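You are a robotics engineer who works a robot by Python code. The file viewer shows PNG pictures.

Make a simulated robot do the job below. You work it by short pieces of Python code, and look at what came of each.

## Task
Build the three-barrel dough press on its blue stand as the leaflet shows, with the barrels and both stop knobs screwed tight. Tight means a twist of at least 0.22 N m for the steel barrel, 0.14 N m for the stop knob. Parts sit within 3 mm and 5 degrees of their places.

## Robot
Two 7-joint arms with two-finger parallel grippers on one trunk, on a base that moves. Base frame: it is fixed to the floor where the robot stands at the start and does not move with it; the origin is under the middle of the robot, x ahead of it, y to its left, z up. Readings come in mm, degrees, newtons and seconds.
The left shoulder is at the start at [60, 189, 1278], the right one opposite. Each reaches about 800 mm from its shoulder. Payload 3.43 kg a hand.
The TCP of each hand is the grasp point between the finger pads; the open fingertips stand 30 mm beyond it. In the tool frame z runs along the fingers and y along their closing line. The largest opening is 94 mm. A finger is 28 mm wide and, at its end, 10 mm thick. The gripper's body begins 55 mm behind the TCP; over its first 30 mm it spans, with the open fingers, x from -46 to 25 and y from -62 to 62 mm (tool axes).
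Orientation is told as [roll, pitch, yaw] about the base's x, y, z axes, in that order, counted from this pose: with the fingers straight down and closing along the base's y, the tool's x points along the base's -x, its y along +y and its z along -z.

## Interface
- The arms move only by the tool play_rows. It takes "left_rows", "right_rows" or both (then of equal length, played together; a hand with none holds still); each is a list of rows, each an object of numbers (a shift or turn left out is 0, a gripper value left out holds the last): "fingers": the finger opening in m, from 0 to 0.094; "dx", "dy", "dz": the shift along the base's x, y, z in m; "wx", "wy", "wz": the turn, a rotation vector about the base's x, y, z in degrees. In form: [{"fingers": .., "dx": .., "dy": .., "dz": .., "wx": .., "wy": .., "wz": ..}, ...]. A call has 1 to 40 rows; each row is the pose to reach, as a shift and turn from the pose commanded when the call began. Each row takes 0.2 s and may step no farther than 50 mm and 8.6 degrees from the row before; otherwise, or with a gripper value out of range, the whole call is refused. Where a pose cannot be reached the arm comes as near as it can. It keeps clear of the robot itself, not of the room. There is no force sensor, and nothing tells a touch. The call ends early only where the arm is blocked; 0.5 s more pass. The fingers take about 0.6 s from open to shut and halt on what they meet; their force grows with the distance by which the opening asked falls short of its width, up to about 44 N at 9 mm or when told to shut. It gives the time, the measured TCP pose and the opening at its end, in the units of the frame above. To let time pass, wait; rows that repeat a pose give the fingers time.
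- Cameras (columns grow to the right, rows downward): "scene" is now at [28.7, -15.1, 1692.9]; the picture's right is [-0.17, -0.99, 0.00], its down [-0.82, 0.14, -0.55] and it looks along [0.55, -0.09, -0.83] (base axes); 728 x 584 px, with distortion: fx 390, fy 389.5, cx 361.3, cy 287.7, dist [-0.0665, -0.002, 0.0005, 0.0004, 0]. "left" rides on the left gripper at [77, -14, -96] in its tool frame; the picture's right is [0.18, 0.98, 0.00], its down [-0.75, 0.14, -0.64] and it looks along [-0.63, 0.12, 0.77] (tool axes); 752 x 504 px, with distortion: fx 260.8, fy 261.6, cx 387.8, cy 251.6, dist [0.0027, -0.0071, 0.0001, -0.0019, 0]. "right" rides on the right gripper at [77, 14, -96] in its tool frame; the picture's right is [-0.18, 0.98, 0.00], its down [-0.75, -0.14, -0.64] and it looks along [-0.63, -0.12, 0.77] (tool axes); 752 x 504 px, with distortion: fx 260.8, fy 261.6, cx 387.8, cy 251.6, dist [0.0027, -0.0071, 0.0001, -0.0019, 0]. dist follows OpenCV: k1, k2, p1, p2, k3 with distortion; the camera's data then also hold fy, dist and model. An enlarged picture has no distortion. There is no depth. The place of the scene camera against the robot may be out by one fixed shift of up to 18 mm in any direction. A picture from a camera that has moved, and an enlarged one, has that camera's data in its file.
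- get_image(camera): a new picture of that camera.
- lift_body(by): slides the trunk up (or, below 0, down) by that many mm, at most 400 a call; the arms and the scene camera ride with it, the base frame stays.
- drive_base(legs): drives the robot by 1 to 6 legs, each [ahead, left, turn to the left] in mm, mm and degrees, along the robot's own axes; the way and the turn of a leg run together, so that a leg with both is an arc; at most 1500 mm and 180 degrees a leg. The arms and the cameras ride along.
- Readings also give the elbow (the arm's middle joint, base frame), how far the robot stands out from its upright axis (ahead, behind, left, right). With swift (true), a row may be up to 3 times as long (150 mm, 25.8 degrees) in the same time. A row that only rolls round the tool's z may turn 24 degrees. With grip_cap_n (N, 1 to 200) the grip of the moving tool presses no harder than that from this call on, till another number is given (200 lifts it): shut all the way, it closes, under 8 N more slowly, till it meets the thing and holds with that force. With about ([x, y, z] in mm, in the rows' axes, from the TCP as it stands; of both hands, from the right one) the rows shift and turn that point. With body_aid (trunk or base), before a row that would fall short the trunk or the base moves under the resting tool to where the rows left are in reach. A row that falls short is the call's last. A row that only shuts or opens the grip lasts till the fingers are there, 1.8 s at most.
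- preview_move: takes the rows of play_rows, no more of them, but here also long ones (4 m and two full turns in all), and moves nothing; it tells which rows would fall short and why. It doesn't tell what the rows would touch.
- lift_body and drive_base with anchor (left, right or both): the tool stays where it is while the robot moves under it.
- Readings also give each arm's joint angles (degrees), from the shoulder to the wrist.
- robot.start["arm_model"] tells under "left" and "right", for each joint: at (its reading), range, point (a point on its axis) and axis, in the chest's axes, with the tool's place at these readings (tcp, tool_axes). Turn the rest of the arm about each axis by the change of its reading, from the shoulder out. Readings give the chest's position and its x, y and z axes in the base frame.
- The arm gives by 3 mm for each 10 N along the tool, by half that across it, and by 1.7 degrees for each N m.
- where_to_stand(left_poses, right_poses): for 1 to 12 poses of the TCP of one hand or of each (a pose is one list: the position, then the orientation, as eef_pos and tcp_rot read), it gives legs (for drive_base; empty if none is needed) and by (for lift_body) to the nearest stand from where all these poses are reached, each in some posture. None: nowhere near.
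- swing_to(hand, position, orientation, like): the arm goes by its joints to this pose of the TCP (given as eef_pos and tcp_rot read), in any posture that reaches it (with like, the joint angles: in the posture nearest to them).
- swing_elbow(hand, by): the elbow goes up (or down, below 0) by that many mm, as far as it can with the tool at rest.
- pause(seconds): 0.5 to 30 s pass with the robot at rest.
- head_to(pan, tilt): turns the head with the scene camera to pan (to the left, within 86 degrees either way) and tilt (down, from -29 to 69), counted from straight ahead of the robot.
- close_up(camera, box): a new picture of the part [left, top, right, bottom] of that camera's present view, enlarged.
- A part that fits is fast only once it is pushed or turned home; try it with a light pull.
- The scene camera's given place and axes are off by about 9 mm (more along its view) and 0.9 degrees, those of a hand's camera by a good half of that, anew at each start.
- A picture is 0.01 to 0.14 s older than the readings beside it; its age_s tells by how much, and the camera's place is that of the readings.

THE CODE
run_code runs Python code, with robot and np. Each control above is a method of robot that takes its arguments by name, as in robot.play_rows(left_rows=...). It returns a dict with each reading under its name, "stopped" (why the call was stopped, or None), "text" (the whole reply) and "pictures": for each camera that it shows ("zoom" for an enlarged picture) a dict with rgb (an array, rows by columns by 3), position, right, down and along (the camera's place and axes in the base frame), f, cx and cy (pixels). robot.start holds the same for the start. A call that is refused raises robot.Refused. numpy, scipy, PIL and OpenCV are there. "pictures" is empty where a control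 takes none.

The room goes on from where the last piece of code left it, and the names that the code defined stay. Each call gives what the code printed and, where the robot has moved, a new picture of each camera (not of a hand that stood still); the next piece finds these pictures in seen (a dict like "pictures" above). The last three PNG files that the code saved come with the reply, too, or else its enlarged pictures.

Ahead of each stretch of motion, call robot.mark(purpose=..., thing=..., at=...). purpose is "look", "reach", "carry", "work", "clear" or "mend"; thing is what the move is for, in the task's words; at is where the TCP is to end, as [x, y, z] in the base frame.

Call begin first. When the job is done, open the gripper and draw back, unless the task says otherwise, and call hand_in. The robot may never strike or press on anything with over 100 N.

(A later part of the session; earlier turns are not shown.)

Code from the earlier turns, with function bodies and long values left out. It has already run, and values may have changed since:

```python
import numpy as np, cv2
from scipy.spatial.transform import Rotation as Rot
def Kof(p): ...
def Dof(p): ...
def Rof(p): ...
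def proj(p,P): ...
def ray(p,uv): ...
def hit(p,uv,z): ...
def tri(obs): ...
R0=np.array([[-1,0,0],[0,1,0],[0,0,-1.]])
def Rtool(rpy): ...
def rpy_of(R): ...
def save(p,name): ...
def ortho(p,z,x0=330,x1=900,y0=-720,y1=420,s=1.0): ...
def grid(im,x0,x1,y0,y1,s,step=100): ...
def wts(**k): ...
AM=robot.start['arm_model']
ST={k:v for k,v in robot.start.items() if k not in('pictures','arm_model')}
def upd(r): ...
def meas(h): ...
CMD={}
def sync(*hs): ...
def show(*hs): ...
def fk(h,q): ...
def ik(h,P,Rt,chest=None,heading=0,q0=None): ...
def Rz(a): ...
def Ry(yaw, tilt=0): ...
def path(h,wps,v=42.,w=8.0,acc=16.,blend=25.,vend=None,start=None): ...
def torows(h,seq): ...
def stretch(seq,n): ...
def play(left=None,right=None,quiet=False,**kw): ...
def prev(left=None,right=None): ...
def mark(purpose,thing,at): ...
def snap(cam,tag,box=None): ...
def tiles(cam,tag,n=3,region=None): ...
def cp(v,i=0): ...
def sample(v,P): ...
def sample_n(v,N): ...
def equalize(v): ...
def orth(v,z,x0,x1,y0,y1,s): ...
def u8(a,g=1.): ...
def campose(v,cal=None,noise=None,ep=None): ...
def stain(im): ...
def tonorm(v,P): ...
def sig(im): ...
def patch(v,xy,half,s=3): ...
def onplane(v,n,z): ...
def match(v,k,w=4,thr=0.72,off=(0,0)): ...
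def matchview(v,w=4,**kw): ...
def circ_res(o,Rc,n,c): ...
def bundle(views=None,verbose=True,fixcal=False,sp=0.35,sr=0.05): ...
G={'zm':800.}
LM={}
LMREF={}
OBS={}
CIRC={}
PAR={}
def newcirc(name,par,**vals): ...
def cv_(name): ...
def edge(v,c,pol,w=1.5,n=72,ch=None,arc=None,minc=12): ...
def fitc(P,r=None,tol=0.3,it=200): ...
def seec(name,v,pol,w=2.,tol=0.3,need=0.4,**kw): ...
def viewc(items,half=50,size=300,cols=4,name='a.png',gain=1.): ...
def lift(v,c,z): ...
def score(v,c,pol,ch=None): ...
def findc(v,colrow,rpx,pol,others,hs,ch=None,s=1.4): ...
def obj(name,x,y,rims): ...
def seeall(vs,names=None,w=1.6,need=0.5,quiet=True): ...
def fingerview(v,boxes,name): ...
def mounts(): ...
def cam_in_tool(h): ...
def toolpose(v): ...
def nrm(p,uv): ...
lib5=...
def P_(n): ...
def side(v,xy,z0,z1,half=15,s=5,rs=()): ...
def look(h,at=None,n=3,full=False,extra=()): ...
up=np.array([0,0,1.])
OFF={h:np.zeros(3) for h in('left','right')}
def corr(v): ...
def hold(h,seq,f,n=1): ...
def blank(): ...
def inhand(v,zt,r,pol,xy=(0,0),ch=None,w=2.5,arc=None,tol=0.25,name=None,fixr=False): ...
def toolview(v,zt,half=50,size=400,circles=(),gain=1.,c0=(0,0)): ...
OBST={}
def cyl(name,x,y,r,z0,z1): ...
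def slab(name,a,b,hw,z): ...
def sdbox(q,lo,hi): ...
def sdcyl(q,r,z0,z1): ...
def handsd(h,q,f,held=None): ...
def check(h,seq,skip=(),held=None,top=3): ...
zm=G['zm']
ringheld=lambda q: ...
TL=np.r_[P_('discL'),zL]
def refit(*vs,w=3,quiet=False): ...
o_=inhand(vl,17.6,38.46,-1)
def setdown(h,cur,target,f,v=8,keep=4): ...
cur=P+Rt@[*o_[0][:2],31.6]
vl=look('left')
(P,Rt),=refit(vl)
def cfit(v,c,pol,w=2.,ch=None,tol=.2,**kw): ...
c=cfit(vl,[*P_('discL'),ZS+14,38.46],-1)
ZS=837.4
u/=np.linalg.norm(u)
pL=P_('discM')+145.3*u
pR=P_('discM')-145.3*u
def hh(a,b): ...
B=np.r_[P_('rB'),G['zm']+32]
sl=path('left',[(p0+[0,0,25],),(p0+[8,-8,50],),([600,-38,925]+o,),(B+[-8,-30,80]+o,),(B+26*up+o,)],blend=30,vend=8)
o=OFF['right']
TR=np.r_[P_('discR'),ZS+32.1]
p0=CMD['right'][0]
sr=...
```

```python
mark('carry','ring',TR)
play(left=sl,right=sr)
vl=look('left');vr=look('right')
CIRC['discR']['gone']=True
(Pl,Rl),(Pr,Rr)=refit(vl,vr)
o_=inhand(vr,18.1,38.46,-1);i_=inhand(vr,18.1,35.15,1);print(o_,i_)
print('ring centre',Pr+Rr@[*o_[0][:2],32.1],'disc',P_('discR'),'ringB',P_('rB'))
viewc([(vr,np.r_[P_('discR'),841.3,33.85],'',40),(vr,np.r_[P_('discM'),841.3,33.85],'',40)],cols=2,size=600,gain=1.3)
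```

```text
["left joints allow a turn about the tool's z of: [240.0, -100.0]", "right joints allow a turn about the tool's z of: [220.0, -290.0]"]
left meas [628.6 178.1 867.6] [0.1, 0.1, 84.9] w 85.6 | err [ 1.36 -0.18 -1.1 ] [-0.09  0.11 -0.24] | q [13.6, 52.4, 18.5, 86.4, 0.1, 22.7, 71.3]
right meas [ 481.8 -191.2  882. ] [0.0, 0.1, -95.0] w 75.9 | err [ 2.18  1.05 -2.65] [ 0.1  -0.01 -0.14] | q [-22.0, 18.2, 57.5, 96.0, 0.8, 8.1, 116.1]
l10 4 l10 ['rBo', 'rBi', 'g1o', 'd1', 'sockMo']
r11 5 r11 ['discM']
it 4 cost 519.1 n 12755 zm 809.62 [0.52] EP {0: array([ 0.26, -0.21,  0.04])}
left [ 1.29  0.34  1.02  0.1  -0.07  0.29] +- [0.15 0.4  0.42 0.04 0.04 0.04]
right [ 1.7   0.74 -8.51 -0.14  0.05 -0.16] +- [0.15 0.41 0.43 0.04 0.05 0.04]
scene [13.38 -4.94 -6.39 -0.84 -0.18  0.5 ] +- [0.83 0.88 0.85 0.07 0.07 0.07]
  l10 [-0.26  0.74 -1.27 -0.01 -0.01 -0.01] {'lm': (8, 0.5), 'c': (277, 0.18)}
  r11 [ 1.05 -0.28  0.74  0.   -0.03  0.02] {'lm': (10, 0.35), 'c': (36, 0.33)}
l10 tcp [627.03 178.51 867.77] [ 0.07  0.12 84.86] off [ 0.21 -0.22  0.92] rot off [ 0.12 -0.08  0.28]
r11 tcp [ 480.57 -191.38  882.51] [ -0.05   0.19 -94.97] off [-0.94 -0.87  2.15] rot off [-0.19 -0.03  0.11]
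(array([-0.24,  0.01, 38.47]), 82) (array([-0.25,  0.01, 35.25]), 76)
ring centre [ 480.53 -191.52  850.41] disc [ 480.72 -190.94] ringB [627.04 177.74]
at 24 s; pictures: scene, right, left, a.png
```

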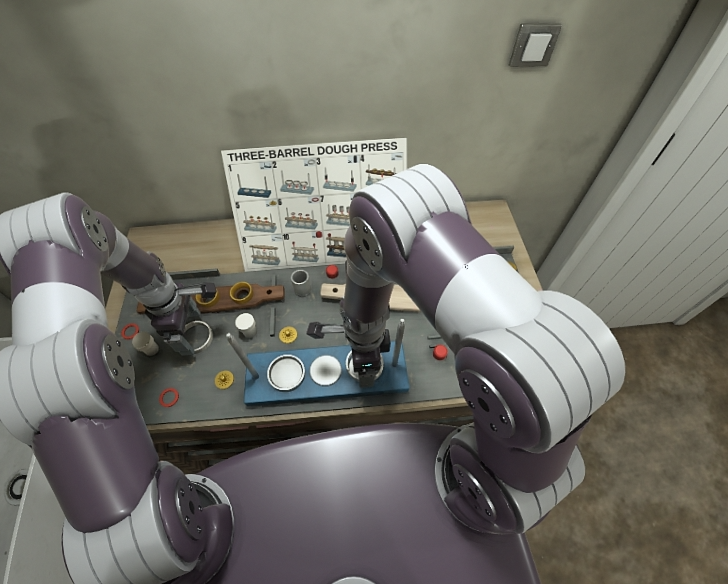

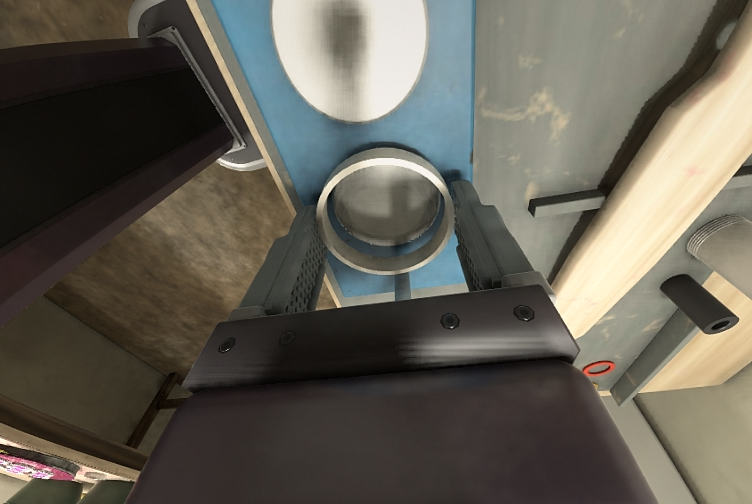

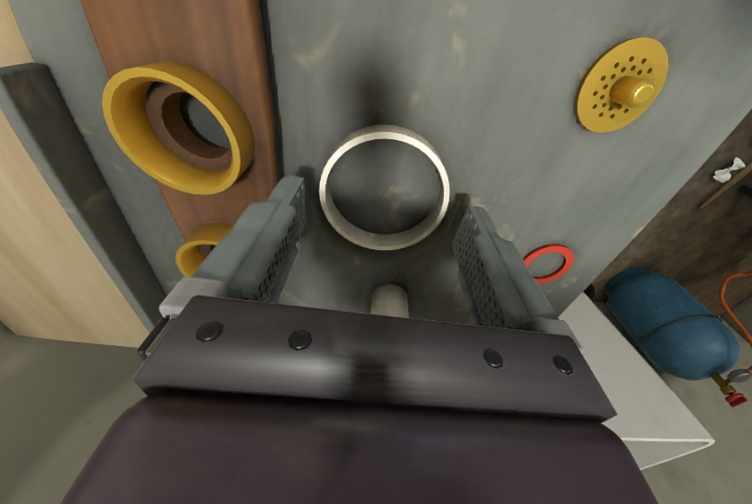

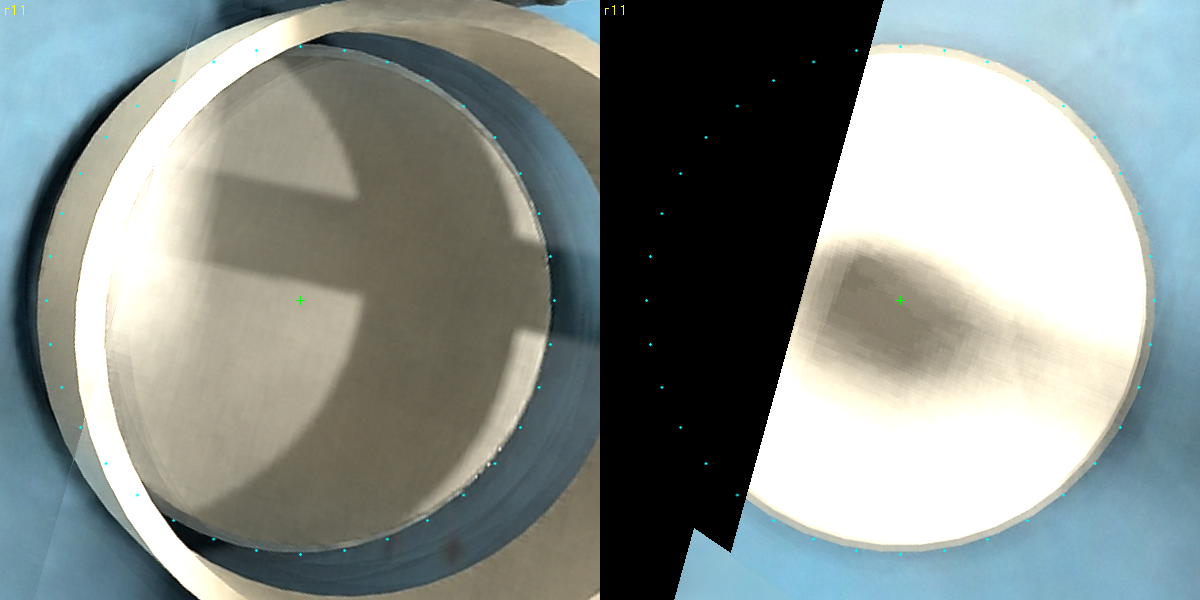

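```python
sr=setdown('right',Pr+Rr@[*o_[0][:2],32.1],[480.8,-190.8,ZS+0.1],85.)
B=np.r_[P_('rB'),G['zm']+32.5]
sl=hold('left',path('left',[(B+OFF['left'],)],v=14,acc=8,vend=5),72.)
n=max(len(sl),len(sr));sr=stretch(sr[:-1],n-1)+sr[-1:];sl=stretch(sl[:-1],n-1)+sl[-1:]
mark('carry','ring',TR)
play(left=sl,right=sr)
CIRC['rBo']['gone']=CIRC['rBi']['gone']=True
obj('RR',480.7,-190.9,[('o','ringz2','ringR',-1,None),('i','ringz2','ringr',1,None)])
vl=look('left');vr=look('right')
(Pl,Rl),(Pr,Rr)=refit(vl,vr)
print(P_('RR'),cfit(vr,[*P_('RR'),PAR['ringz2'],38.46],-1))
ztB=Pl[2]-PAR['ringz'];o_=inhand(vl,ztB,38.46,-1);print(ztB,o_)
viewc([(vr,cv_('RRo'),'',50)],cols=1,size=400)
```

```text
["left joints allow a turn about the tool's z of: [240.0, -100.0]", "right joints allow a turn about the tool's z of: [220.0, -290.0]"]
left meas [628.3 177.5 843.1] [-0.1, 0.3, 84.9] w 75.5 | err [ 1.05 -0.02  0.06] [-0.31 -0.07 -0.24] | q [13.6, 56.1, 19.3, 84.0, 0.8, 20.5, 70.7]
right meas [ 481.2 -189.8  871.2] [0.0, 0.1, -95.0] w 84.8 | err [ 1.31  1.73 -0.55] [ 0.1  -0.01 -0.14] | q [-22.0, 20.7, 58.0, 94.1, 0.9, 7.0, 116.1]
l12 3 l12 ['g1o', 'd1']
r13 8 r13 ['discM', 'RRo', 'RRi']
it 5 cost 566.8 n 13061 zm 809.66 [0.52] EP {0: array([ 0.43, -0.11,  0.04])}
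left [ 1.2   0.48  1.04  0.11 -0.09  0.31] +- [0.15 0.39 0.42 0.04 0.04 0.04]
right [ 1.58  0.75 -8.44 -0.15  0.03 -0.13] +- [0.15 0.4  0.43 0.04 0.04 0.04]
scene [13.34 -4.95 -6.46 -0.83 -0.17  0.53] +- [0.82 0.87 0.84 0.07 0.07 0.07]
  l12 [-1.03  1.18 -0.21  0.    0.02  0.03] {'lm': (6, 1.52), 'c': (104, 0.13)}
  r13 [-1.08 -0.11 -0.45 -0.02 -0.   -0.01] {'lm': (16, 0.61), 'c': (166, 0.17)}
l12 tcp [626.85 177.5  842.5 ] [-0.11  0.35 84.87] off [0.4  0.02 0.54] rot off [0.35 0.08 0.27]
r13 tcp [ 481.51 -190.42  870.39] [ -0.05  -0.01 -94.96] off [-1.62 -1.11  1.36] rot off [ 0.01 -0.05  0.1 ]
[ 481.08 -190.78] (array([ 481.08, -190.79,  851.62,   38.43]), 118)
18.911729856256443 (array([-0.81,  0.03, 38.5 ]), 84)
at 26 s; pictures: scene, right, left, a.png
```

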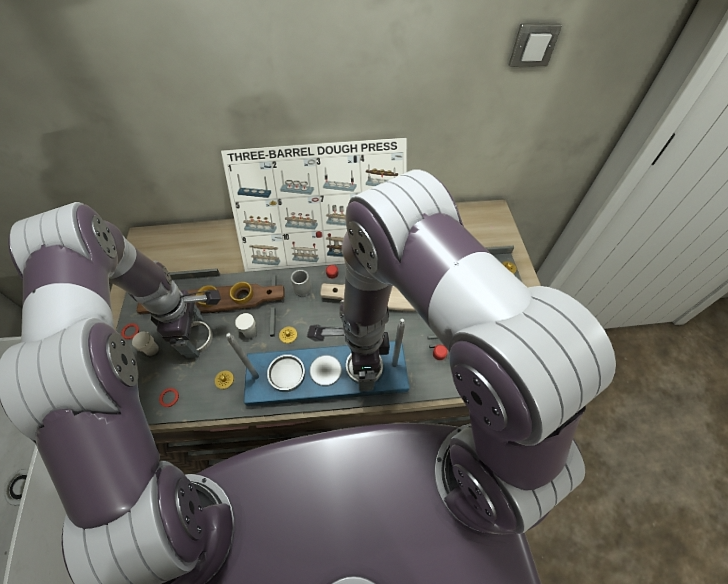

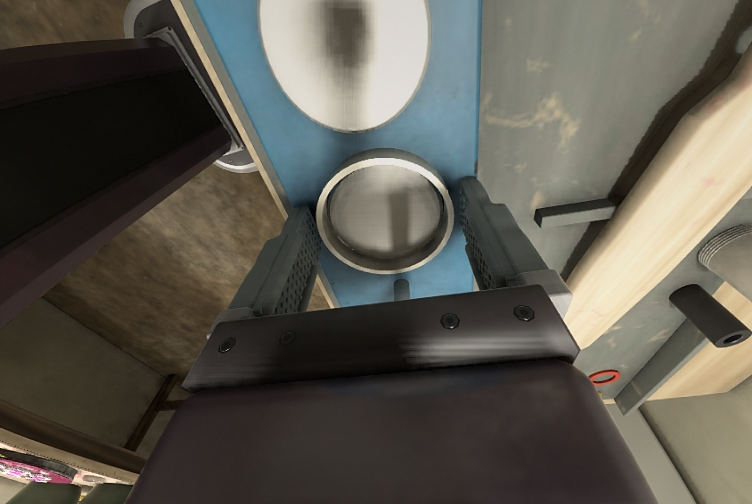

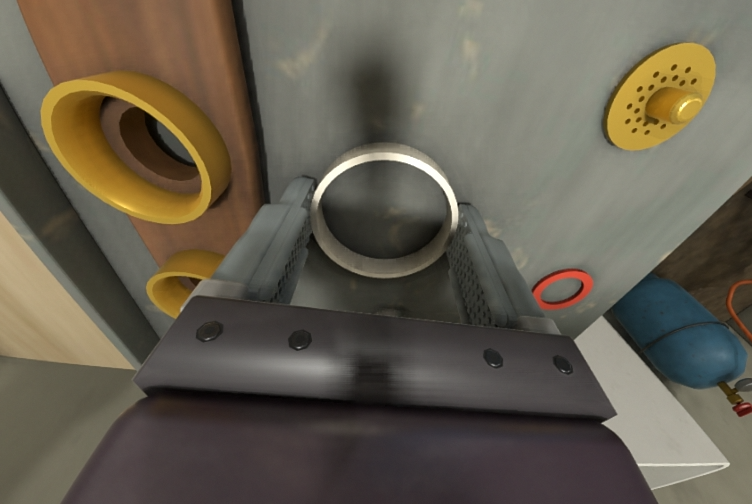

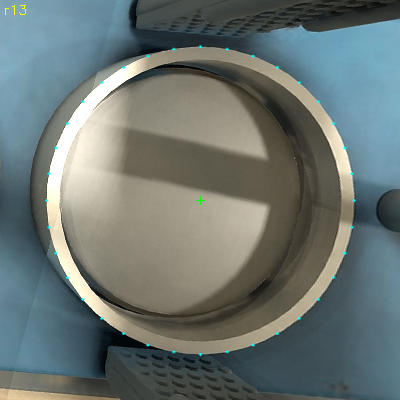

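```python
lib5=lib5.replace("sp=0.5,sr=0.05","sp=0.75,sr=0.06");open('lib5.py','w').write(lib5);exec(lib5)
def prune(thr=0.6):
    for v in OBS:
        for k in list(OBS[v]):
            if LMREF[k][0]==v: continue
            q=onplane(v,OBS[v][k],G['zm'])[0];o,_=campose(v);d=q-o;s=abs(d[2])/np.linalg.norm(d)
            if np.linalg.norm(q[:2]-LM[k])*s>thr: OBS[v].pop(k);print('drop',v,k)
prune();bundle(verbose=[vl,vr]);corr(vl);corr(vr)
OBST.pop('rB');cyl('RR',*P_('RR'),38.5,ZS,ZS+14)
for n in '12': cyl('sp'+n,*P_('sp'+n),12,zm,zm+50)
print(P_('sp1'),P_('sp2'),PAR['spz'],P_('discM'))
o=OFF['left'];p0=CMD['left'][0];TM=np.r_[P_('discM'),ZS+32.9]
sl=path('left',[(p0+[0,0,45],),([618,125,930]+o,),([600,-60,930]+o,),(TM+[15,5,42]+o,),(TM+14*up+o,)],blend=35,vend=5,v=34)
RS2=Ry(-8,45);GS2=np.r_[P_('sp2'),G['zm']+35]-RS2@[0,0,18]
o=OFF['right'];p0=CMD['right'][0]
sr=path('right',[(p0+[0,0,25],),(p0+[8,8,50],),([590,-185,935]+o,),([650,-290,975]+o,Ry(-45,20),45),(GS2-RS2@[0,0,35]+[0,0,25]+o,RS2,36),(GS2-RS2@[0,0,35]+o,)],blend=30,vend=8)
check('left',sl,held=ringheld,top=4);check('right',sr,top=5);hh(sl,sr);prev(left=sl,right=sr)
q=ST['right_joint angles']
for P,Rt in [(GS2,RS2),(np.r_[pR,1075]-Ry(70,45)@[0,0,18],Ry(70,45)),(np.r_[pR,872]-Ry(70,45)@[0,0,18],Ry(70,45))]:
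    q,e,a=ik('right',P,Rt,q0=q);print(q,e,a)
blank()
```

```text
drop s1 24
drop s0 24
drop l12 5
it 1 cost 478.4 n 13055 zm 809.69 [0.56] EP {0: array([ 0.51, -0.21,  0.04])}
left [ 1.18  0.4   0.97  0.1  -0.09  0.31] +- [0.16 0.43 0.45 0.04 0.05 0.05]
right [ 1.65  0.7  -8.46 -0.15  0.05 -0.14] +- [0.16 0.45 0.46 0.04 0.05 0.05]
scene [13.4  -4.91 -6.28 -0.82 -0.17  0.53] +- [1.09 1.11 1.15 0.08 0.08 0.08]
  l12 [-1.04  1.28 -0.11  0.01 -0.02  0.05] {'lm': (4, 0.38), 'c': (104, 0.12)}
  r13 [-1.16 -0.17 -0.45 -0.02 -0.   -0.01] {'lm': (16, 0.55), 'c': (166, 0.17)}
l12 tcp [626.84 177.6  842.6 ] [-0.14  0.33 84.9 ] off [ 0.41 -0.08  0.44] rot off [0.34 0.11 0.24]
r13 tcp [ 481.43 -190.47  870.4 ] [ -0.04  -0.01 -94.97] off [-1.54 -1.06  1.35] rot off [ 0.01 -0.05  0.11]
[ 739.43 -203.91] [ 729.59 -369.54] 858.8301133538595 [ 487.74 -109.52]
left 18 rows; clear: [((4.8, 'held', 17), 'RR'), ((4.9, 'held', 17), 'RL'), ((14.1, 'finger', 0), 'car'), ((14.2, 'held', 17), 'stand')]
right 21 rows; clear: [((3.7, 'tip', 0), 'RR'), ((4.7, 'tip', 0), 'stand'), ((11.2, 'tip', 20), 'sp2'), ((12.2, 'back', 0), 'postR'), ((12.4, 'tip', 20), 'b2')]
hands gap -9.1
21 rows: right hand would fall short: row 19, 20, 21 (row 19: joint 3, 5 at its end (1 is at the shoulder); short by 12.0 mm and 3.0 degrees; another posture of the arm reaches the last pose; with body_aid the robot looks for a place from which the rows are in reach)
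[  7.87  42.43  55.96  66.51  -0.09 -29.93   0.11] 4.656843802742639e-05 0.00011198775026237006
[  26.85   -0.49   30.04  130.31 -114.75  -50.69   26.2 ] 0.00019813077124829223 6.95794688904591e-05
[ 26.79  29.34  59.33  99.59 -88.61 -44.66 -11.72] 9.218312463168241e-05 5.1133755630761934e-05
at 26 s; pictures: scene, z.png
```

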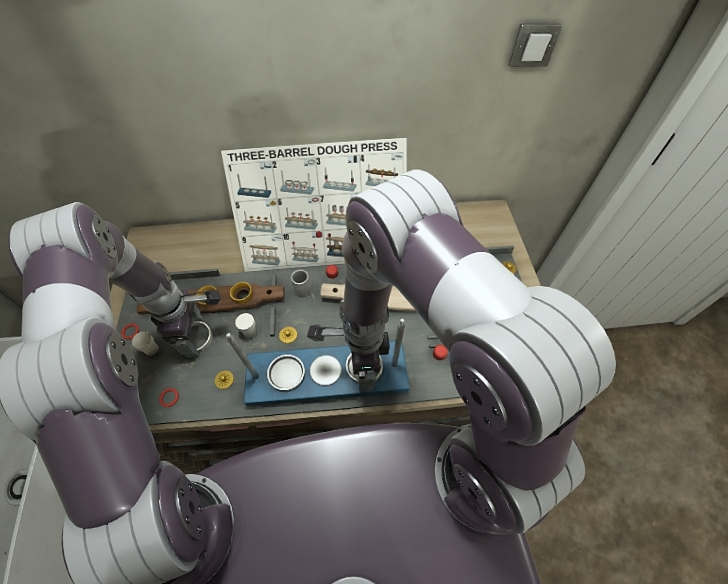

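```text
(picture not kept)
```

```python
def shoulder(h): return np.array(ST['chest position'])+np.array(ST['chest axes']).T@np.array(AM[h]['point'][1])
def azim(h,p): d=np.array(p[:2])-shoulder(h)[:2];return np.degrees(np.arctan2(d[1],d[0]))
def swtw(R_):
    z=R_[:,2];ax=np.cross([0,0,-1.],z);s=np.linalg.norm(ax);t=np.degrees(np.arctan2(s,-z[2]))
    Sw=Rot.from_rotvec(ax/s*t if s>1e-9 else np.zeros(3),degrees=True).as_matrix();M=Sw.T@R_@R0.T
    return t,np.degrees(np.arctan2(z[1],z[0])),np.degrees(np.arctan2(M[1,0],M[0,0]))
def Rsw(tilt,az,yaw): return Rz(az)@Rot.from_euler('y',-tilt,degrees=True).as_matrix()@Rz(yaw-az)@R0
def inplane(h,seq):
    out=[]
    for p,R_,f in seq:
        t,az,yaw=swtw(R_);out.append((p,Rsw(t,azim(h,p),yaw),f))
    return out
def steps(h,seq):
    ps=[CMD[h]]+list(seq)
    return round(max(np.linalg.norm(b[0]-a[0]) for a,b in zip(ps[:-1],ps[1:])),1),round(max(np.degrees(Rot.from_matrix(b[1]@a[1].T).magnitude()) for a,b in zip(ps[:-1],ps[1:])),1)
RS2=Ry(azim('right',P_('sp2')),45);GS2=np.r_[P_('sp2'),G['zm']+35]-RS2@[0,0,18]
o=OFF['right'];p0=CMD['right'][0]
sr=inplane('right',path('right',[(p0+[0,0,25],),(p0+[8,8,50],),([585,-185,935]+o,),([630,-335,965]+o,Ry(-70,5),60),(GS2-RS2@[0,0,35]+[0,0,35]+o,RS2,36),(GS2-RS2@[0,0,35]+o,)],blend=30,vend=8,v=46,w=8.2))
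o=OFF['left'];p0=CMD['left'][0]
sl=path('left',[(p0+[0,0,45],),([618,125,930]+o,),([600,-60,930]+o,),(TM+[15,5,42]+o,),(TM+14*up+o,)],blend=35,vend=5,v=26,acc=8)
print(steps('right',sr));check('left',sl,held=ringheld,top=4);check('right',sr,top=5);hh(sl,sr);prev(left=sl,right=sr);blank()
```

```text
(np.float64(44.9), np.float64(8.3))
left 21 rows; clear: [((4.8, 'held', 20), 'RR'), ((4.9, 'held', 20), 'RL'), ((13.3, 'finger', 0), 'car'), ((14.2, 'held', 20), 'stand')]
right 21 rows; clear: [((3.7, 'tip', 0), 'RR'), ((4.8, 'tip', 0), 'stand'), ((11.1, 'tip', 20), 'sp2'), ((12.2, 'back', 0), 'postR'), ((12.4, 'tip', 20), 'b2')]
hands gap 85.9
21 rows: every row is in reach
at 26 s; pictures: scene, z.png
```

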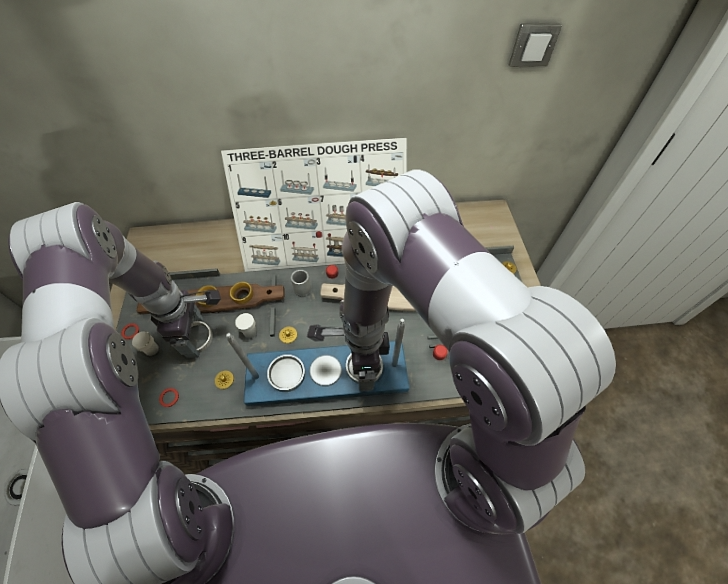

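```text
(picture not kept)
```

```python
mark('carry','ring',TM)
play(left=sl,right=sr)
CIRC['discM']['gone']=True
vl=look('left');vr=look('right',extra=[(np.r_[P_('sp2'),835],4)])
(Pl,Rl),(Pr,Rr)=refit(vl,vr)
o_=inhand(vl,ztB,38.46,-1);print(o_)
print('ring centre',Pl+Rl@[*o_[0][:2],ztB+14],'disc',P_('discM'))
viewc([(vl,np.r_[P_('discM'),841.3,33.85],'',40)],cols=1,size=500,gain=1.3)
save(np.hstack([side(vr,P_('sp2'),800,870,half=25,s=7,rs=(12,)),side(vr,P_('b2'),800,870,half=30,s=7,rs=(20.5,))]),'b.png')
```

```text
["left joints allow a turn about the tool's z of: [290.0, -50.0]", "right joints allow a turn about the tool's z of: [170.0, -170.0]"]
left meas [ 487.6 -109.2  884.7] [0.1, 0.1, 84.9] w 75.5 | err [-0.55  0.4  -0.04] [-0.09  0.11 -0.24] | q [-34.4, 39.8, 23.6, 108.6, 0.9, 8.0, 118.5]
right meas [ 691.7 -364.7  881.6] [0.0, -45.0, -8.1] w 36.3 | err [ 0.75  0.67 -1.92] [ 0.11 -0.02 -0.04] | q [7.5, 25.7, 73.1, 63.3, 0.9, -27.1, -0.6]
l14 9 l14 ['RRo', 'RRi']
r15 3 r15 ['g3o', 'b2i', 'bhR']
it 3 cost 498.3 n 13333 zm 809.77 [0.5] EP {0: array([ 0.54, -0.24,  0.04])}
left [ 1.27  0.43  0.81  0.09 -0.1   0.3 ] +- [0.16 0.4  0.43 0.04 0.05 0.04]
right [ 1.67  0.7  -8.58 -0.16  0.05 -0.13] +- [0.15 0.43 0.4  0.04 0.05 0.04]
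scene [13.28 -4.9  -6.43 -0.82 -0.16  0.53] +- [1.07 1.1  1.12 0.08 0.08 0.08]
  l14 [-0.17 -0.37  0.66  0.02 -0.03  0.02] {'lm': (18, 0.26), 'c': (82, 0.1)}
  r15 [-0.14  0.56 -0.18  0.02 -0.02  0.01] {'lm': (6, 1.08), 'c': (160, 0.18)}
l14 tcp [ 489.17 -109.58  884.09] [ 0.11  0.17 84.87] off [-1.02 -0.02  0.65] rot off [ 0.16 -0.13  0.27]
r15 tcp [ 692.61 -364.69  882.38] [ -0.09 -44.98  -8.02] off [-1.67 -0.68  1.14] rot off [-0.04 -0.02  0.03]
(array([-0.71, -0.05, 38.53]), 62)
ring centre [ 489.21 -108.97  851.18] disc [ 487.74 -109.54]
at 31 s; pictures: scene, right, left, a.png, b.png
```

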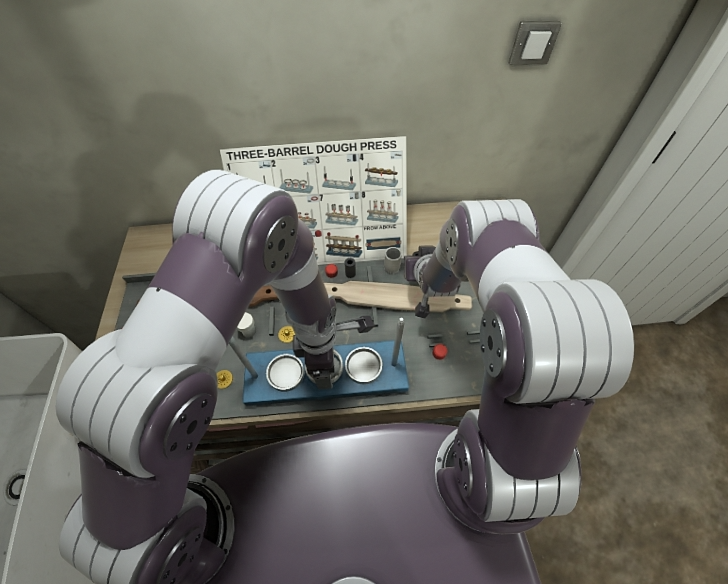

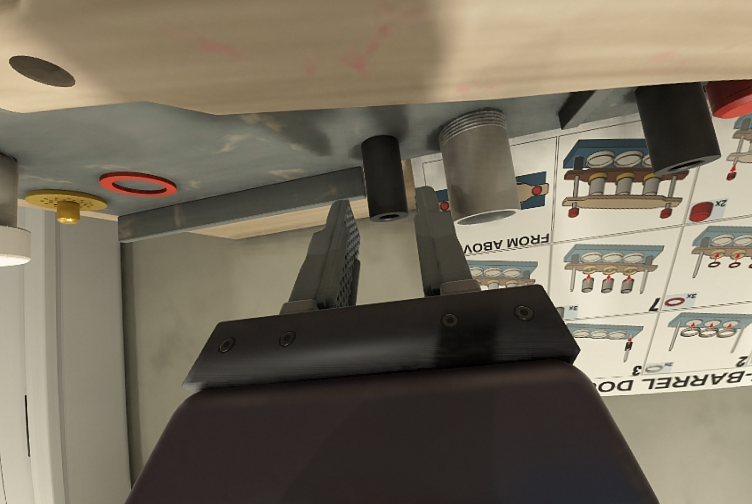

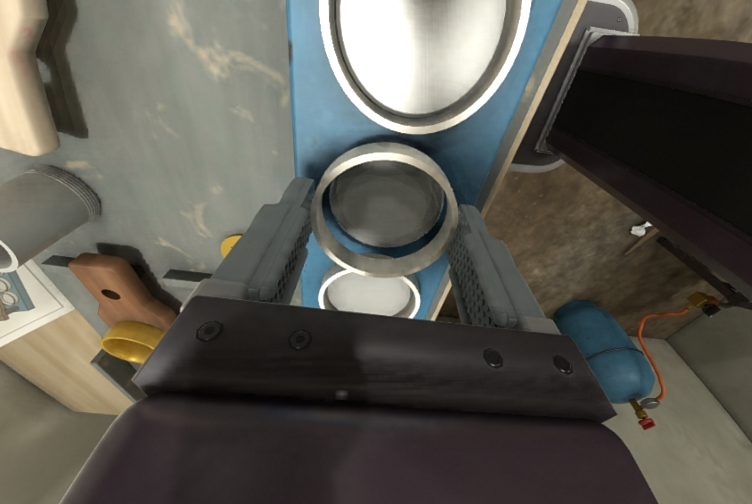

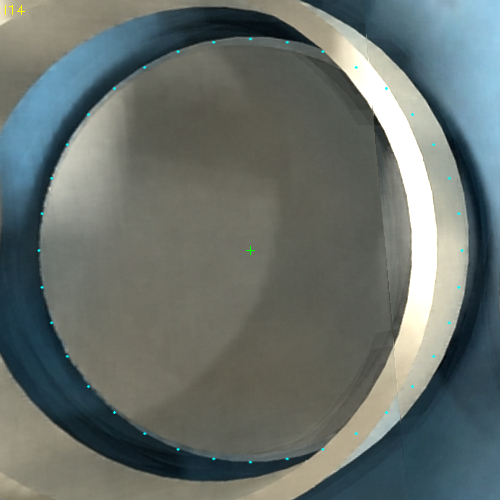

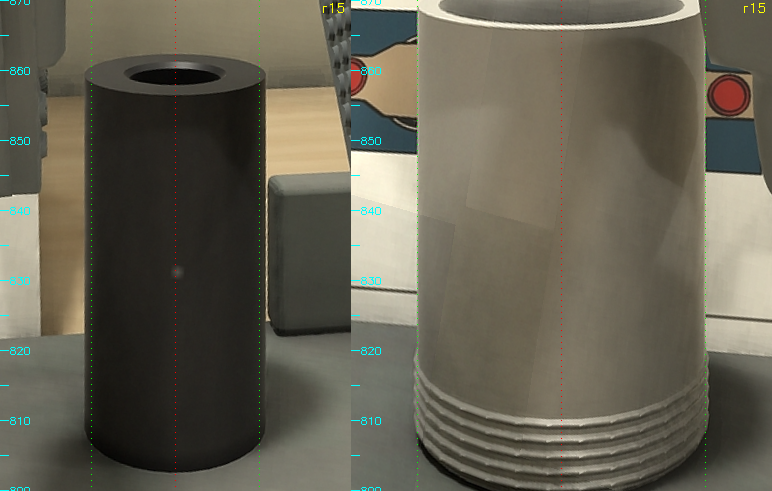

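```python
sl=setdown('left',Pl+Rl@[*o_[0][:2],ztB+14],[*P_('discM'),ZS+0.2],85.)
GS2=np.r_[P_('sp2'),G['zm']+35]-RS2@[0,0,18]
sr=hold('right',path('right',[(GS2+OFF['right'],)],v=18,acc=8,vend=5),20.)
n=max(len(sl),len(sr));sr=stretch(sr[:-1],n-1)+sr[-1:];sl=stretch(sl[:-1],n-1)+sl[-1:]
mark('carry','ring',TM)
play(left=sl,right=sr)
CIRC['sp2']['gone']=True
obj('RM',*P_('discM'),[('o','ringz2','ringR',-1,None),('i','ringz2','ringr',1,None)])
vl=look('left');vr=look('right',extra=[(np.r_[P_('sp2'),835],4)])
(Pl,Rl),(Pr,Rr)=refit(vl,vr)
print(P_('RM'),cfit(vl,[*P_('RM'),PAR['ringz2'],38.46],-1))
print('spacer bottom in tool',Rr.T@(np.r_[P_('sp2'),G['zm']]-Pr))
viewc([(vl,cv_('RMo'),'',50)],cols=1,size=400)
save(np.hstack([side(vr,P_('sp2'),800,870,half=25,s=7,rs=(13,))]),'b.png')
```

```text
["left joints allow a turn about the tool's z of: [290.0, -50.0]", "right joints allow a turn about the tool's z of: [170.0, -170.0]"]
left meas [ 487.1 -111.2  871.1] [0.1, 0.0, 84.9] w 84.9 | err [ 0.42 -1.04 -0.07] [ 0.01  0.1  -0.24] | q [-34.6, 41.9, 24.2, 107.2, 1.0, 6.7, 118.6]
right meas [ 717.8 -367.5  859.9] [-0.1, -44.9, -8.1] w 25.0 | err [2.47 1.02 1.26] [ 0.05  0.09 -0.11] | q [7.6, 35.4, 69.0, 55.7, 0.9, -25.1, -0.5]
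l16 9 l16 ['RMo']
r17 3 r17 []
it 7 cost 510.7 n 13408 zm 809.66 [0.48] EP {0: array([ 0.35, -0.32,  0.03])}
left [ 1.28  0.63  0.9   0.09 -0.08  0.28] +- [0.15 0.38 0.42 0.04 0.04 0.04]
right [ 1.7   0.78 -8.55 -0.16  0.06 -0.14] +- [0.15 0.42 0.37 0.04 0.05 0.04]
scene [13.42 -4.97 -6.69 -0.81 -0.17  0.51] +- [1.07 1.1  1.11 0.08 0.08 0.08]
  l16 [-0.    1.52  0.58  0.   -0.    0.05] {'lm': (18, 0.16), 'c': (37, 0.11)}
  r17 [-0.19 -0.45  0.29 -0.02  0.    0.03] {'lm': (6, 0.72)}
l16 tcp [ 487.81 -109.82  870.69] [ 0.19  0.11 84.84] off [-1.12 -0.34  0.47] rot off [ 0.09 -0.2   0.3 ]
r17 tcp [ 717.37 -368.3   858.73] [  0.08 -44.97  -8.15] off [-2.04 -0.23 -0.09] rot off [-0.17 -0.    0.04]
[ 487.53 -109.33] (array([ 487.53, -109.35,  851.72,   38.43]), 114)
spacer bottom in tool [25.85  0.35 43.54]
at 33 s; pictures: scene, right, left, a.png, b.png
```

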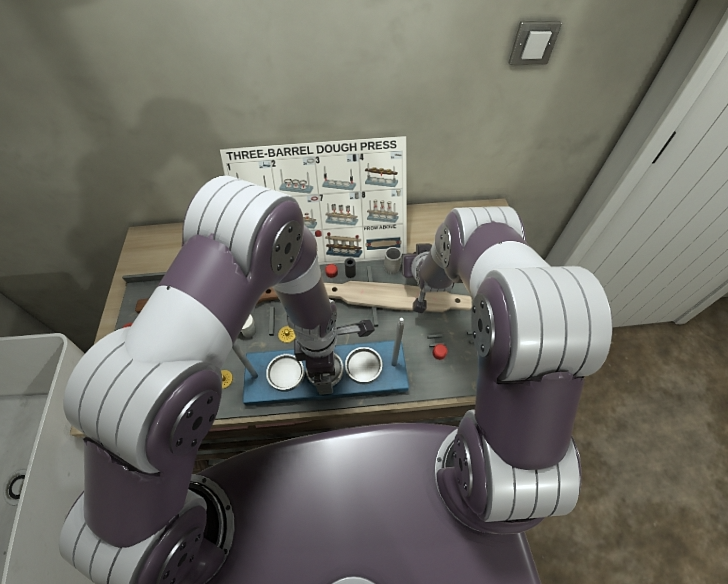

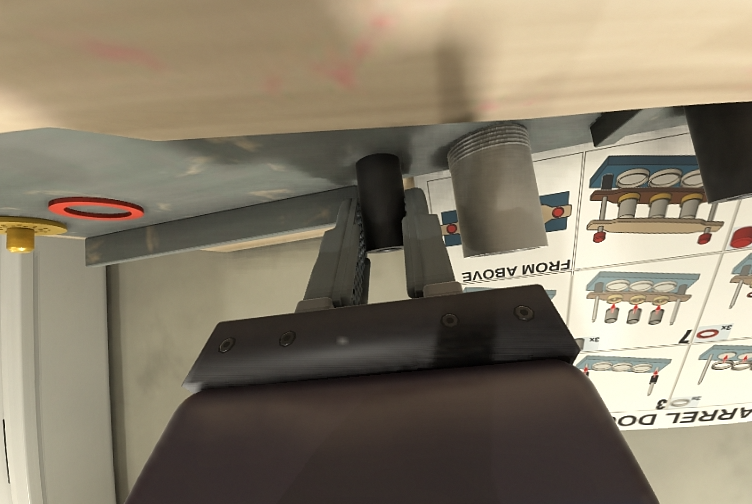

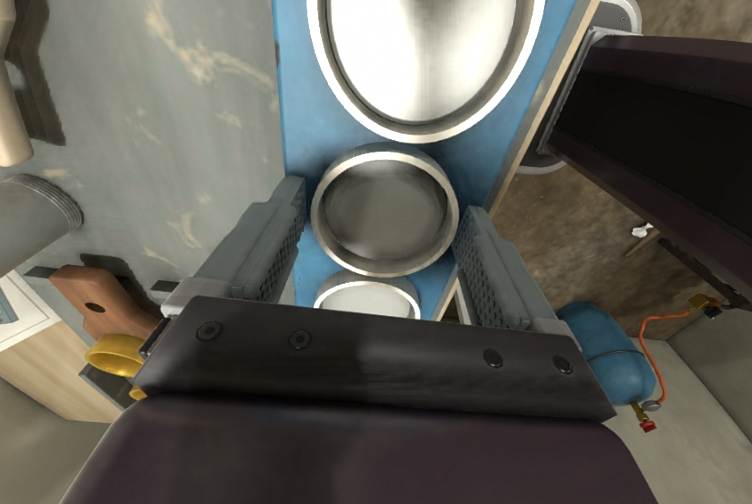

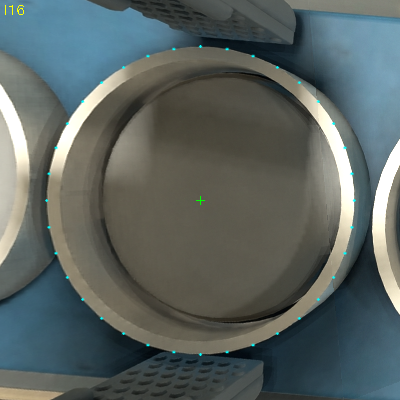

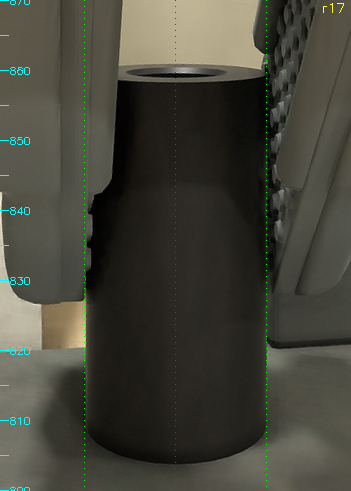

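```python
cyl('RM',*P_('RM'),38.5,ZS,ZS+14);OBST.pop('sp2')
u=(P_('discL')-P_('discR'));u/=np.linalg.norm(u);pL=P_('discM')+145.3*u;pR=P_('discM')-145.3*u
# post tips as circles too
PAR.update(tipz=1036.6,tipr=3.0);obj('tL',*pL,[('','tipz','tipr',-1,None)]);obj('tR',*pR,[('','tipz','tipr',-1,None)])
spb={'right':np.array([25.85,0.15,43.54])};spa={'right':Rr.T@up}
def spheld(h):
    a=spa[h];b=spb[h]
    def f(q):
        d=q-b;s=d@a;r=np.linalg.norm(d-np.outer(s,a),axis=1);e=np.c_[r-13,np.abs(s-25)-25]
        return np.linalg.norm(np.maximum(e,0),axis=1)+np.minimum(e.max(1),0)
    return f
RP={'right':Ry(62,45)}
o=OFF['right'];p0=CMD['right'][0];TOPR=np.r_[pR,1036.6+8]-RP['right']@spb['right']
sr=path('right',[(p0+[-5,0,45],),(p0+[-60,0,170],Ry(8,45)),(TOPR+[50,-30,22]+o,Ry(52,45)),(TOPR+[0,0,8]+o,RP['right']),(TOPR+o,)],blend=40,vend=5)
RS1=Ry(azim('left',P_('sp1')),45);GS1=np.r_[P_('sp1'),G['zm']+35]-RS1@[0,0,18]
o=OFF['left'];p0=CMD['left'][0]
sl=inplane('left',path('left',[(p0+[0,0,25],),(p0+[8,0,52],),([585,-110,945]+o,Ry(70,0),70),(GS1-RS1@[0,0,35]+[-10,5,60]+o,Rsw(38,-28,-15),40),(GS1-RS1@[0,0,35]+o,RS1,36)],blend=30,vend=8,v=46,w=8.2))
print(steps('right',sr),steps('left',sl));check('left',sl,top=6);check('right',sr,held=spheld('right'),top=5);hh(sl,sr);prev(left=sl,right=sr)
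viewc([(v,np.r_[p,1036.6,3,6],'',14) for v,p in(('s1',pL),('s2',pL),('l0',pL),('s1',pR),('s2',pR))],cols=5,size=280)
```

```text
(np.float64(41.5), np.float64(7.9)) (np.float64(43.7), np.float64(8.2))
left 21 rows; clear: [((3.7, 'tip', 0), 'RM'), ((5.0, 'tip', 0), 'stand'), ((11.2, 'tip', 20), 'sp1'), ((20.2, 'tip', 20), 'k1'), ((25.5, 'tip', 20), 'bar'), ((31.1, 'cam', 0), 'postR')]
right 17 rows; clear: [((7.6, 'held', 16), 'postR'), ((12.1, 'finger', 0), 'b2'), ((21.1, 'held', 0), 'leaflet'), ((28.5, 'cam', 0), 'bar'), ((53.0, 'cam', 0), 'stand')]
hands gap 45.0
21 rows: every row is in reach
at 33 s; pictures: scene, a.png
```

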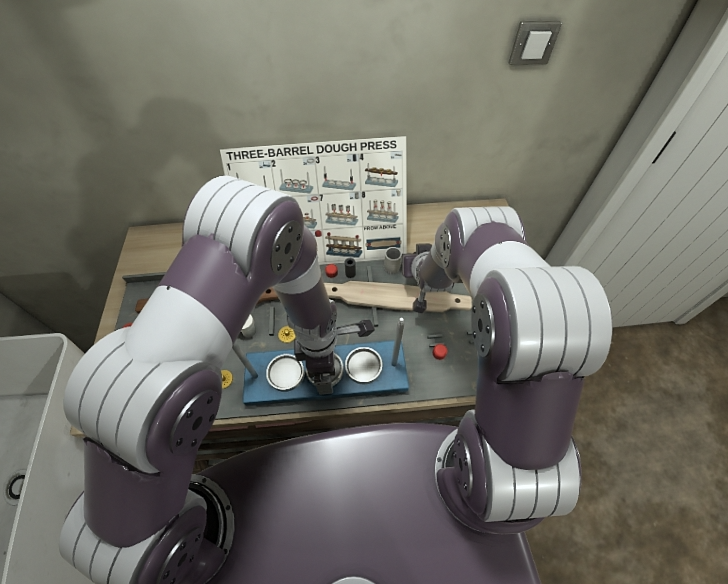

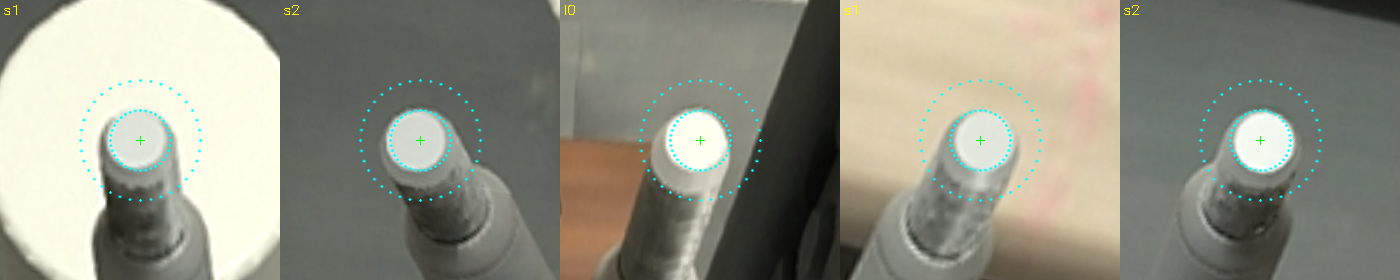

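```python
pL=P_('discM')+145.6*u;pR=P_('discM')-145.6*u
seeall(['s1','s2','l0'],['tL','tR'],w=1.0)
mark('carry','spacer',TOPR)
play(left=sl,right=sr)
vl=look('left',extra=[(np.r_[P_('sp1'),835],4)]);vr=look('right',extra=[(np.r_[pR,1050],4)])
vs=look('scene',extra=[(np.r_[pR,1070],6)])
for n in('tL','tR'):CIRC[n]['gone']=True
(Pl,Rl),(Pr,Rr)=refit(vl,vr,vs)
print('spacer bottom',Pr+Rr@spb['right'],'axis',Rr@spa['right'],'post',pR,P_('tR'),P_('tL'),PAR['tipz'])
save(np.hstack([side(vr,pR,990,1100,half=22,s=6,rs=(13,6)),side(vs,pR,990,1100,half=22,s=6,rs=(13,6)),side(vl,P_('sp1'),780,890,half=22,s=6,rs=(13,))]),'b.png')
viewc([(vs,np.r_[pR,(Pr+Rr@spb['right'])[2]+50,13,6.55],'',25)],cols=1,size=400,gain=1.5)
```

```text
s1 ['tL', 'tR']
s2 ['tL', 'tR']
l0 ['tL']
   ["left joints allow a turn about the tool's z of: [170.0, -170.0]", "right joints allow a turn about the tool's z of: [150.0, -200.0]"]
left meas [ 706.4 -188.4  881.9] [0.0, -45.2, -28.5] w 36.6 | err [ 0.92 -1.9  -0.7 ] [-0.04 -0.2  -0.16] | q [-28.3, 56.8, 23.6, 81.5, -0.1, -27.2, 0.1]
right meas [ 469.6 -263.7 1092.9] [0.3, -44.8, 61.7] w 25.0 | err [ 1.78  1.98 -0.68] [-0.08  0.28 -0.09] | q [26.4, -10.1, 37.0, 131.1, -109.4, -48.3, 30.2]
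l18 1 l18 ['sp1']
r19 13 r19 ['g1o', 'g2o', 'd1', 'd2', 'p1', 'b2o', 'b2i', 'RLo', 'RLi', 'RMo', 'RMi']
s20 15 s20 ['d2', 'b3i', 'sp1', 'RLo', 'RLi', 'RRo', 'RRi', 'RMo', 'RMi']
it 3 cost 585.8 n 15025 zm 809.48 [0.42] EP {0: array([ 0.34, -0.19,  0.04])}
left [ 1.3   0.59  1.27  0.08 -0.09  0.3 ] +- [0.15 0.36 0.36 0.04 0.04 0.04]
right [ 1.64  0.6  -8.61 -0.16  0.05 -0.14] +- [0.14 0.39 0.33 0.03 0.04 0.03]
scene [12.81 -5.03 -6.66 -0.84 -0.14  0.53] +- [0.93 0.96 1.01 0.07 0.07 0.07]
  l18 [ 1.54 -0.14 -0.28 -0.04 -0.    0.05] {'lm': (2, 0.63), 'c': (37, 0.35)}
  r19 [-0.05 -0.74  0.91  0.02 -0.01  0.02] {'lm': (26, 0.34), 'c': (610, 0.09)}
  s20 [ 0.04  1.04  0.77 -0.02  0.06 -0.04] {'lm': (30, 0.85), 'c': (568, 0.17)}
l18 tcp [ 706.13 -187.97  881.72] [ -0.04 -45.19 -28.48] off [-0.65  1.46  0.88] rot off [0.06 0.18 0.17]
r19 tcp [ 469.81 -263.83 1093.25] [  0.23 -44.8   61.75] off [-1.99 -1.85  0.33] rot off [ 0.1  -0.23  0.09]
spacer bottom [ 475.37 -252.81 1044.14] axis [0. 0. 1.] post [ 475.58 -254.64] [ 475.44 -254.52] [499.98  35.91] 1036.230830750489
at 38 s; pictures: scene, right, left, b.png, a.png
```

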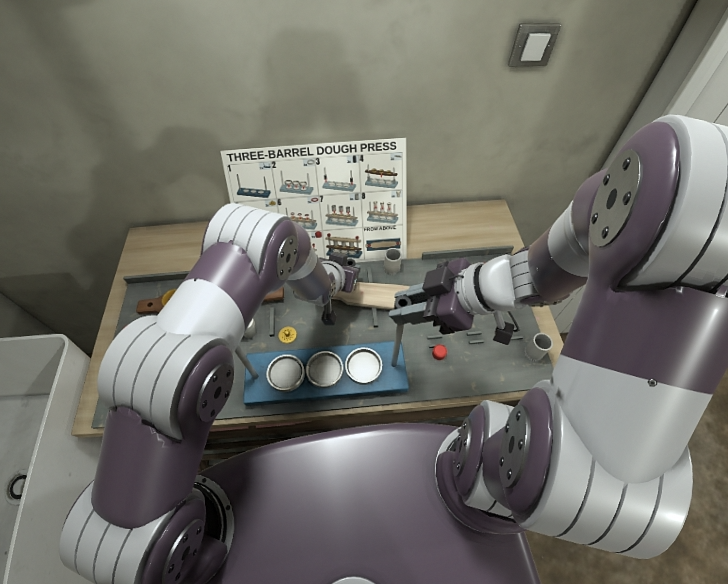

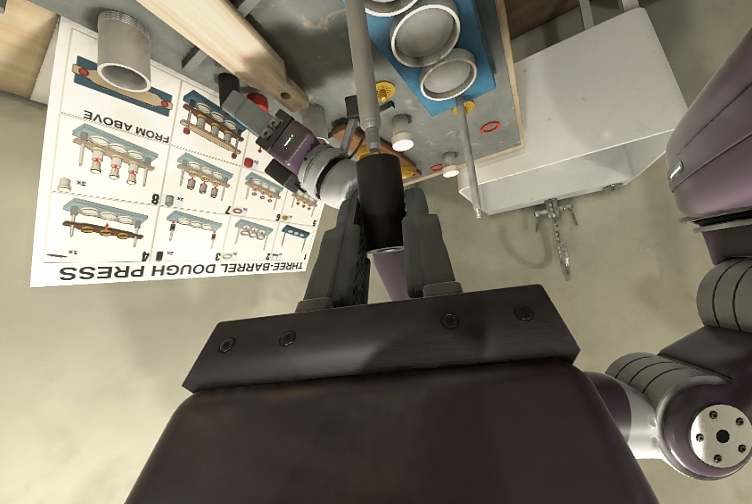

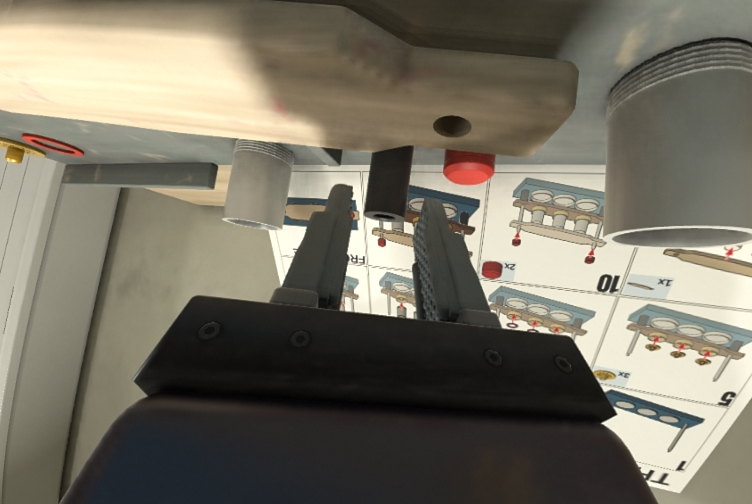

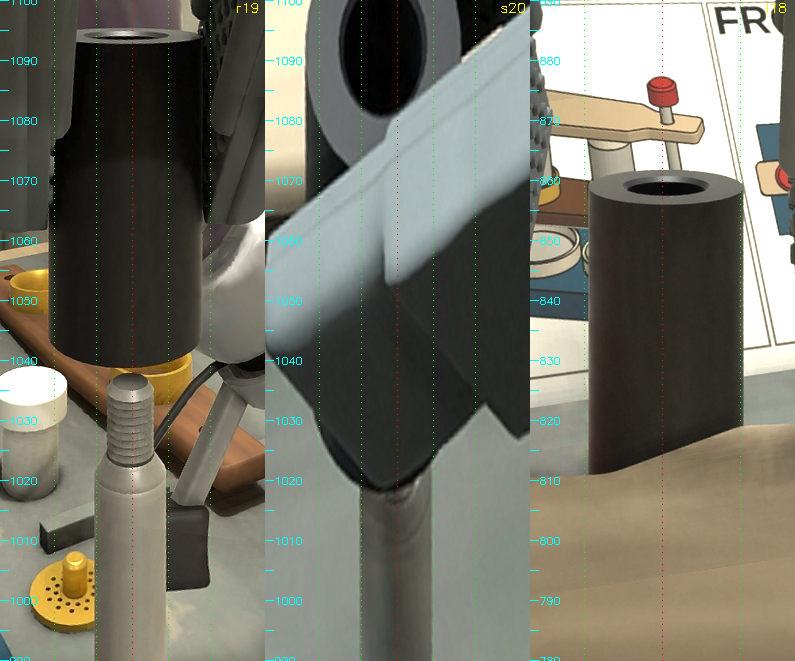

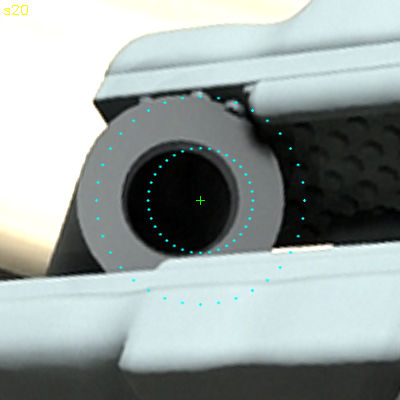

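```python
p0=CMD['right'][0];d=np.array([0.1,-2.2,0]);dz=1044.1-(ZS+0.5)
s1_=path('right',[(p0+d-2*up,),(p0+d-dz*up,)],v=34,acc=4,vend=5,blend=2)
sr=hold('right',s1_,34.)
print([np.round(s[0]-p0,1).tolist() for s in sr])
GS1=np.r_[P_('sp1'),G['zm']+35]-RS1@[0,0,18]
sl=hold('left',path('left',[(GS1+OFF['left'],)],v=12,acc=5,vend=4),20.)
n=max(len(sl),len(sr));sr=stretch(sr[:-1],n-1)+sr[-1:];sl=stretch(sl[:-1],n-1)+sl[-1:]
OFF['right']=OFF['right']+[0,-.4,0]
check('right',sr,skip=('postR',),top=4);check('right',sr[3:],top=2);check('left',sl,skip=('sp1',),top=4);r=prev(left=sl,right=sr)
if 'every row' in r['text']:
    mark('carry','spacer',sr[-1][0])
    play(left=sl,right=sr)
    CIRC['sp1']['gone']=True
    vl=look('left',extra=[(np.r_[P_('sp1'),835],4)]);vr=look('right',extra=[(np.r_[pR,860],4)])
    (Pl,Rl),(Pr,Rr)=refit(vl,vr)
    print('spacer1 bottom in tool',Rl.T@(np.r_[P_('sp1'),G['zm']]-Pl))
    save(np.hstack([side(vr,pR,820,920,half=22,s=6,rs=(12.7,6)),side(vl,P_('sp1'),790,890,half=22,s=6,rs=(12.7,))]),'b.png')
```

```text
[[0.1, -1.4, -1.5], [0.1, -2.2, -7.0], [0.1, -2.2, -16.6], [0.1, -2.2, -30.0], [0.1, -2.2, -47.0], [0.1, -2.2, -67.8], [0.1, -2.2, -92.4], [0.1, -2.2, -120.4], [0.1, -2.2, -146.4], [0.1, -2.2, -167.7], [0.1, -2.2, -184.3], [0.1, -2.2, -196.3], [0.1, -2.2, -203.6], [0.1, -2.2, -206.2], [0.1, -2.2, -206.2]]
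right 15 rows; clear: [((17.5, 'tip', 14), 'stand'), ((18.5, 'tip', 14), 'RR'), ((73.1, 'finger', 14), 'k2'), ((84.3, 'tip', 14), 'RM')]
right 12 rows; clear: [((3.5, 'tip', 0), 'postR'), ((17.5, 'tip', 11), 'stand')]
left 15 rows; clear: [((3.7, 'tip', 5), 'k1'), ((14.4, 'finger', 5), 'bar'), ((17.9, 'body', 14), 'b1'), ((24.6, 'tip', 14), 'leaflet')]
15 rows: every row is in reach
   ["left joints allow a turn about the tool's z of: [170.0, -170.0]", "right joints allow a turn about the tool's z of: [200.0, -170.0]"]
left meas [ 728.2 -196.7  857.2] [0.0, -44.8, -28.5] w 24.3 | err [ 0.99 -0.39 -0.89] [ 0.15  0.15 -0.16] | q [-28.0, 64.9, 20.7, 72.8, -0.5, -23.3, 0.2]
right meas [ 468.9 -268.   887.1] [0.3, -44.8, 61.6] w 34.0 | err [ 0.98 -0.12 -0.28] [-0.08  0.28 -0.19] | q [26.9, 21.2, 70.6, 96.8, -80.4, -45.6, -12.0]
l21 0 l21 []
r22 0 r22 []
it 1 cost 585.4 n 15025 zm 809.5 [0.42] EP {0: array([ 0.33, -0.17,  0.04])}
left [ 1.29  0.62  1.26  0.08 -0.09  0.3 ] +- [0.15 0.36 0.36 0.04 0.04 0.04]
right [ 1.61  0.62 -8.63 -0.16  0.05 -0.14] +- [0.14 0.39 0.33 0.03 0.04 0.03]
scene [12.8  -5.04 -6.71 -0.84 -0.14  0.53] +- [0.93 0.96 1.01 0.07 0.07 0.07]
Traceback (most recent call last):
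  File "code40", line 16, in <module>
    (Pl,Rl),(Pr,Rr)=refit(vl,vr)
                    ~~~~~^^^^^^^
  File "code28", line 12, in refit
    bundle(verbose=list(vs))
    ~~~~~~^^^^^^^^^^^^^^^^^^
KeyError: 'l21'
at 42 s; pictures: scene, right, left, 294_zoom.png, 295_zoom.png, 296_zoom.png
```

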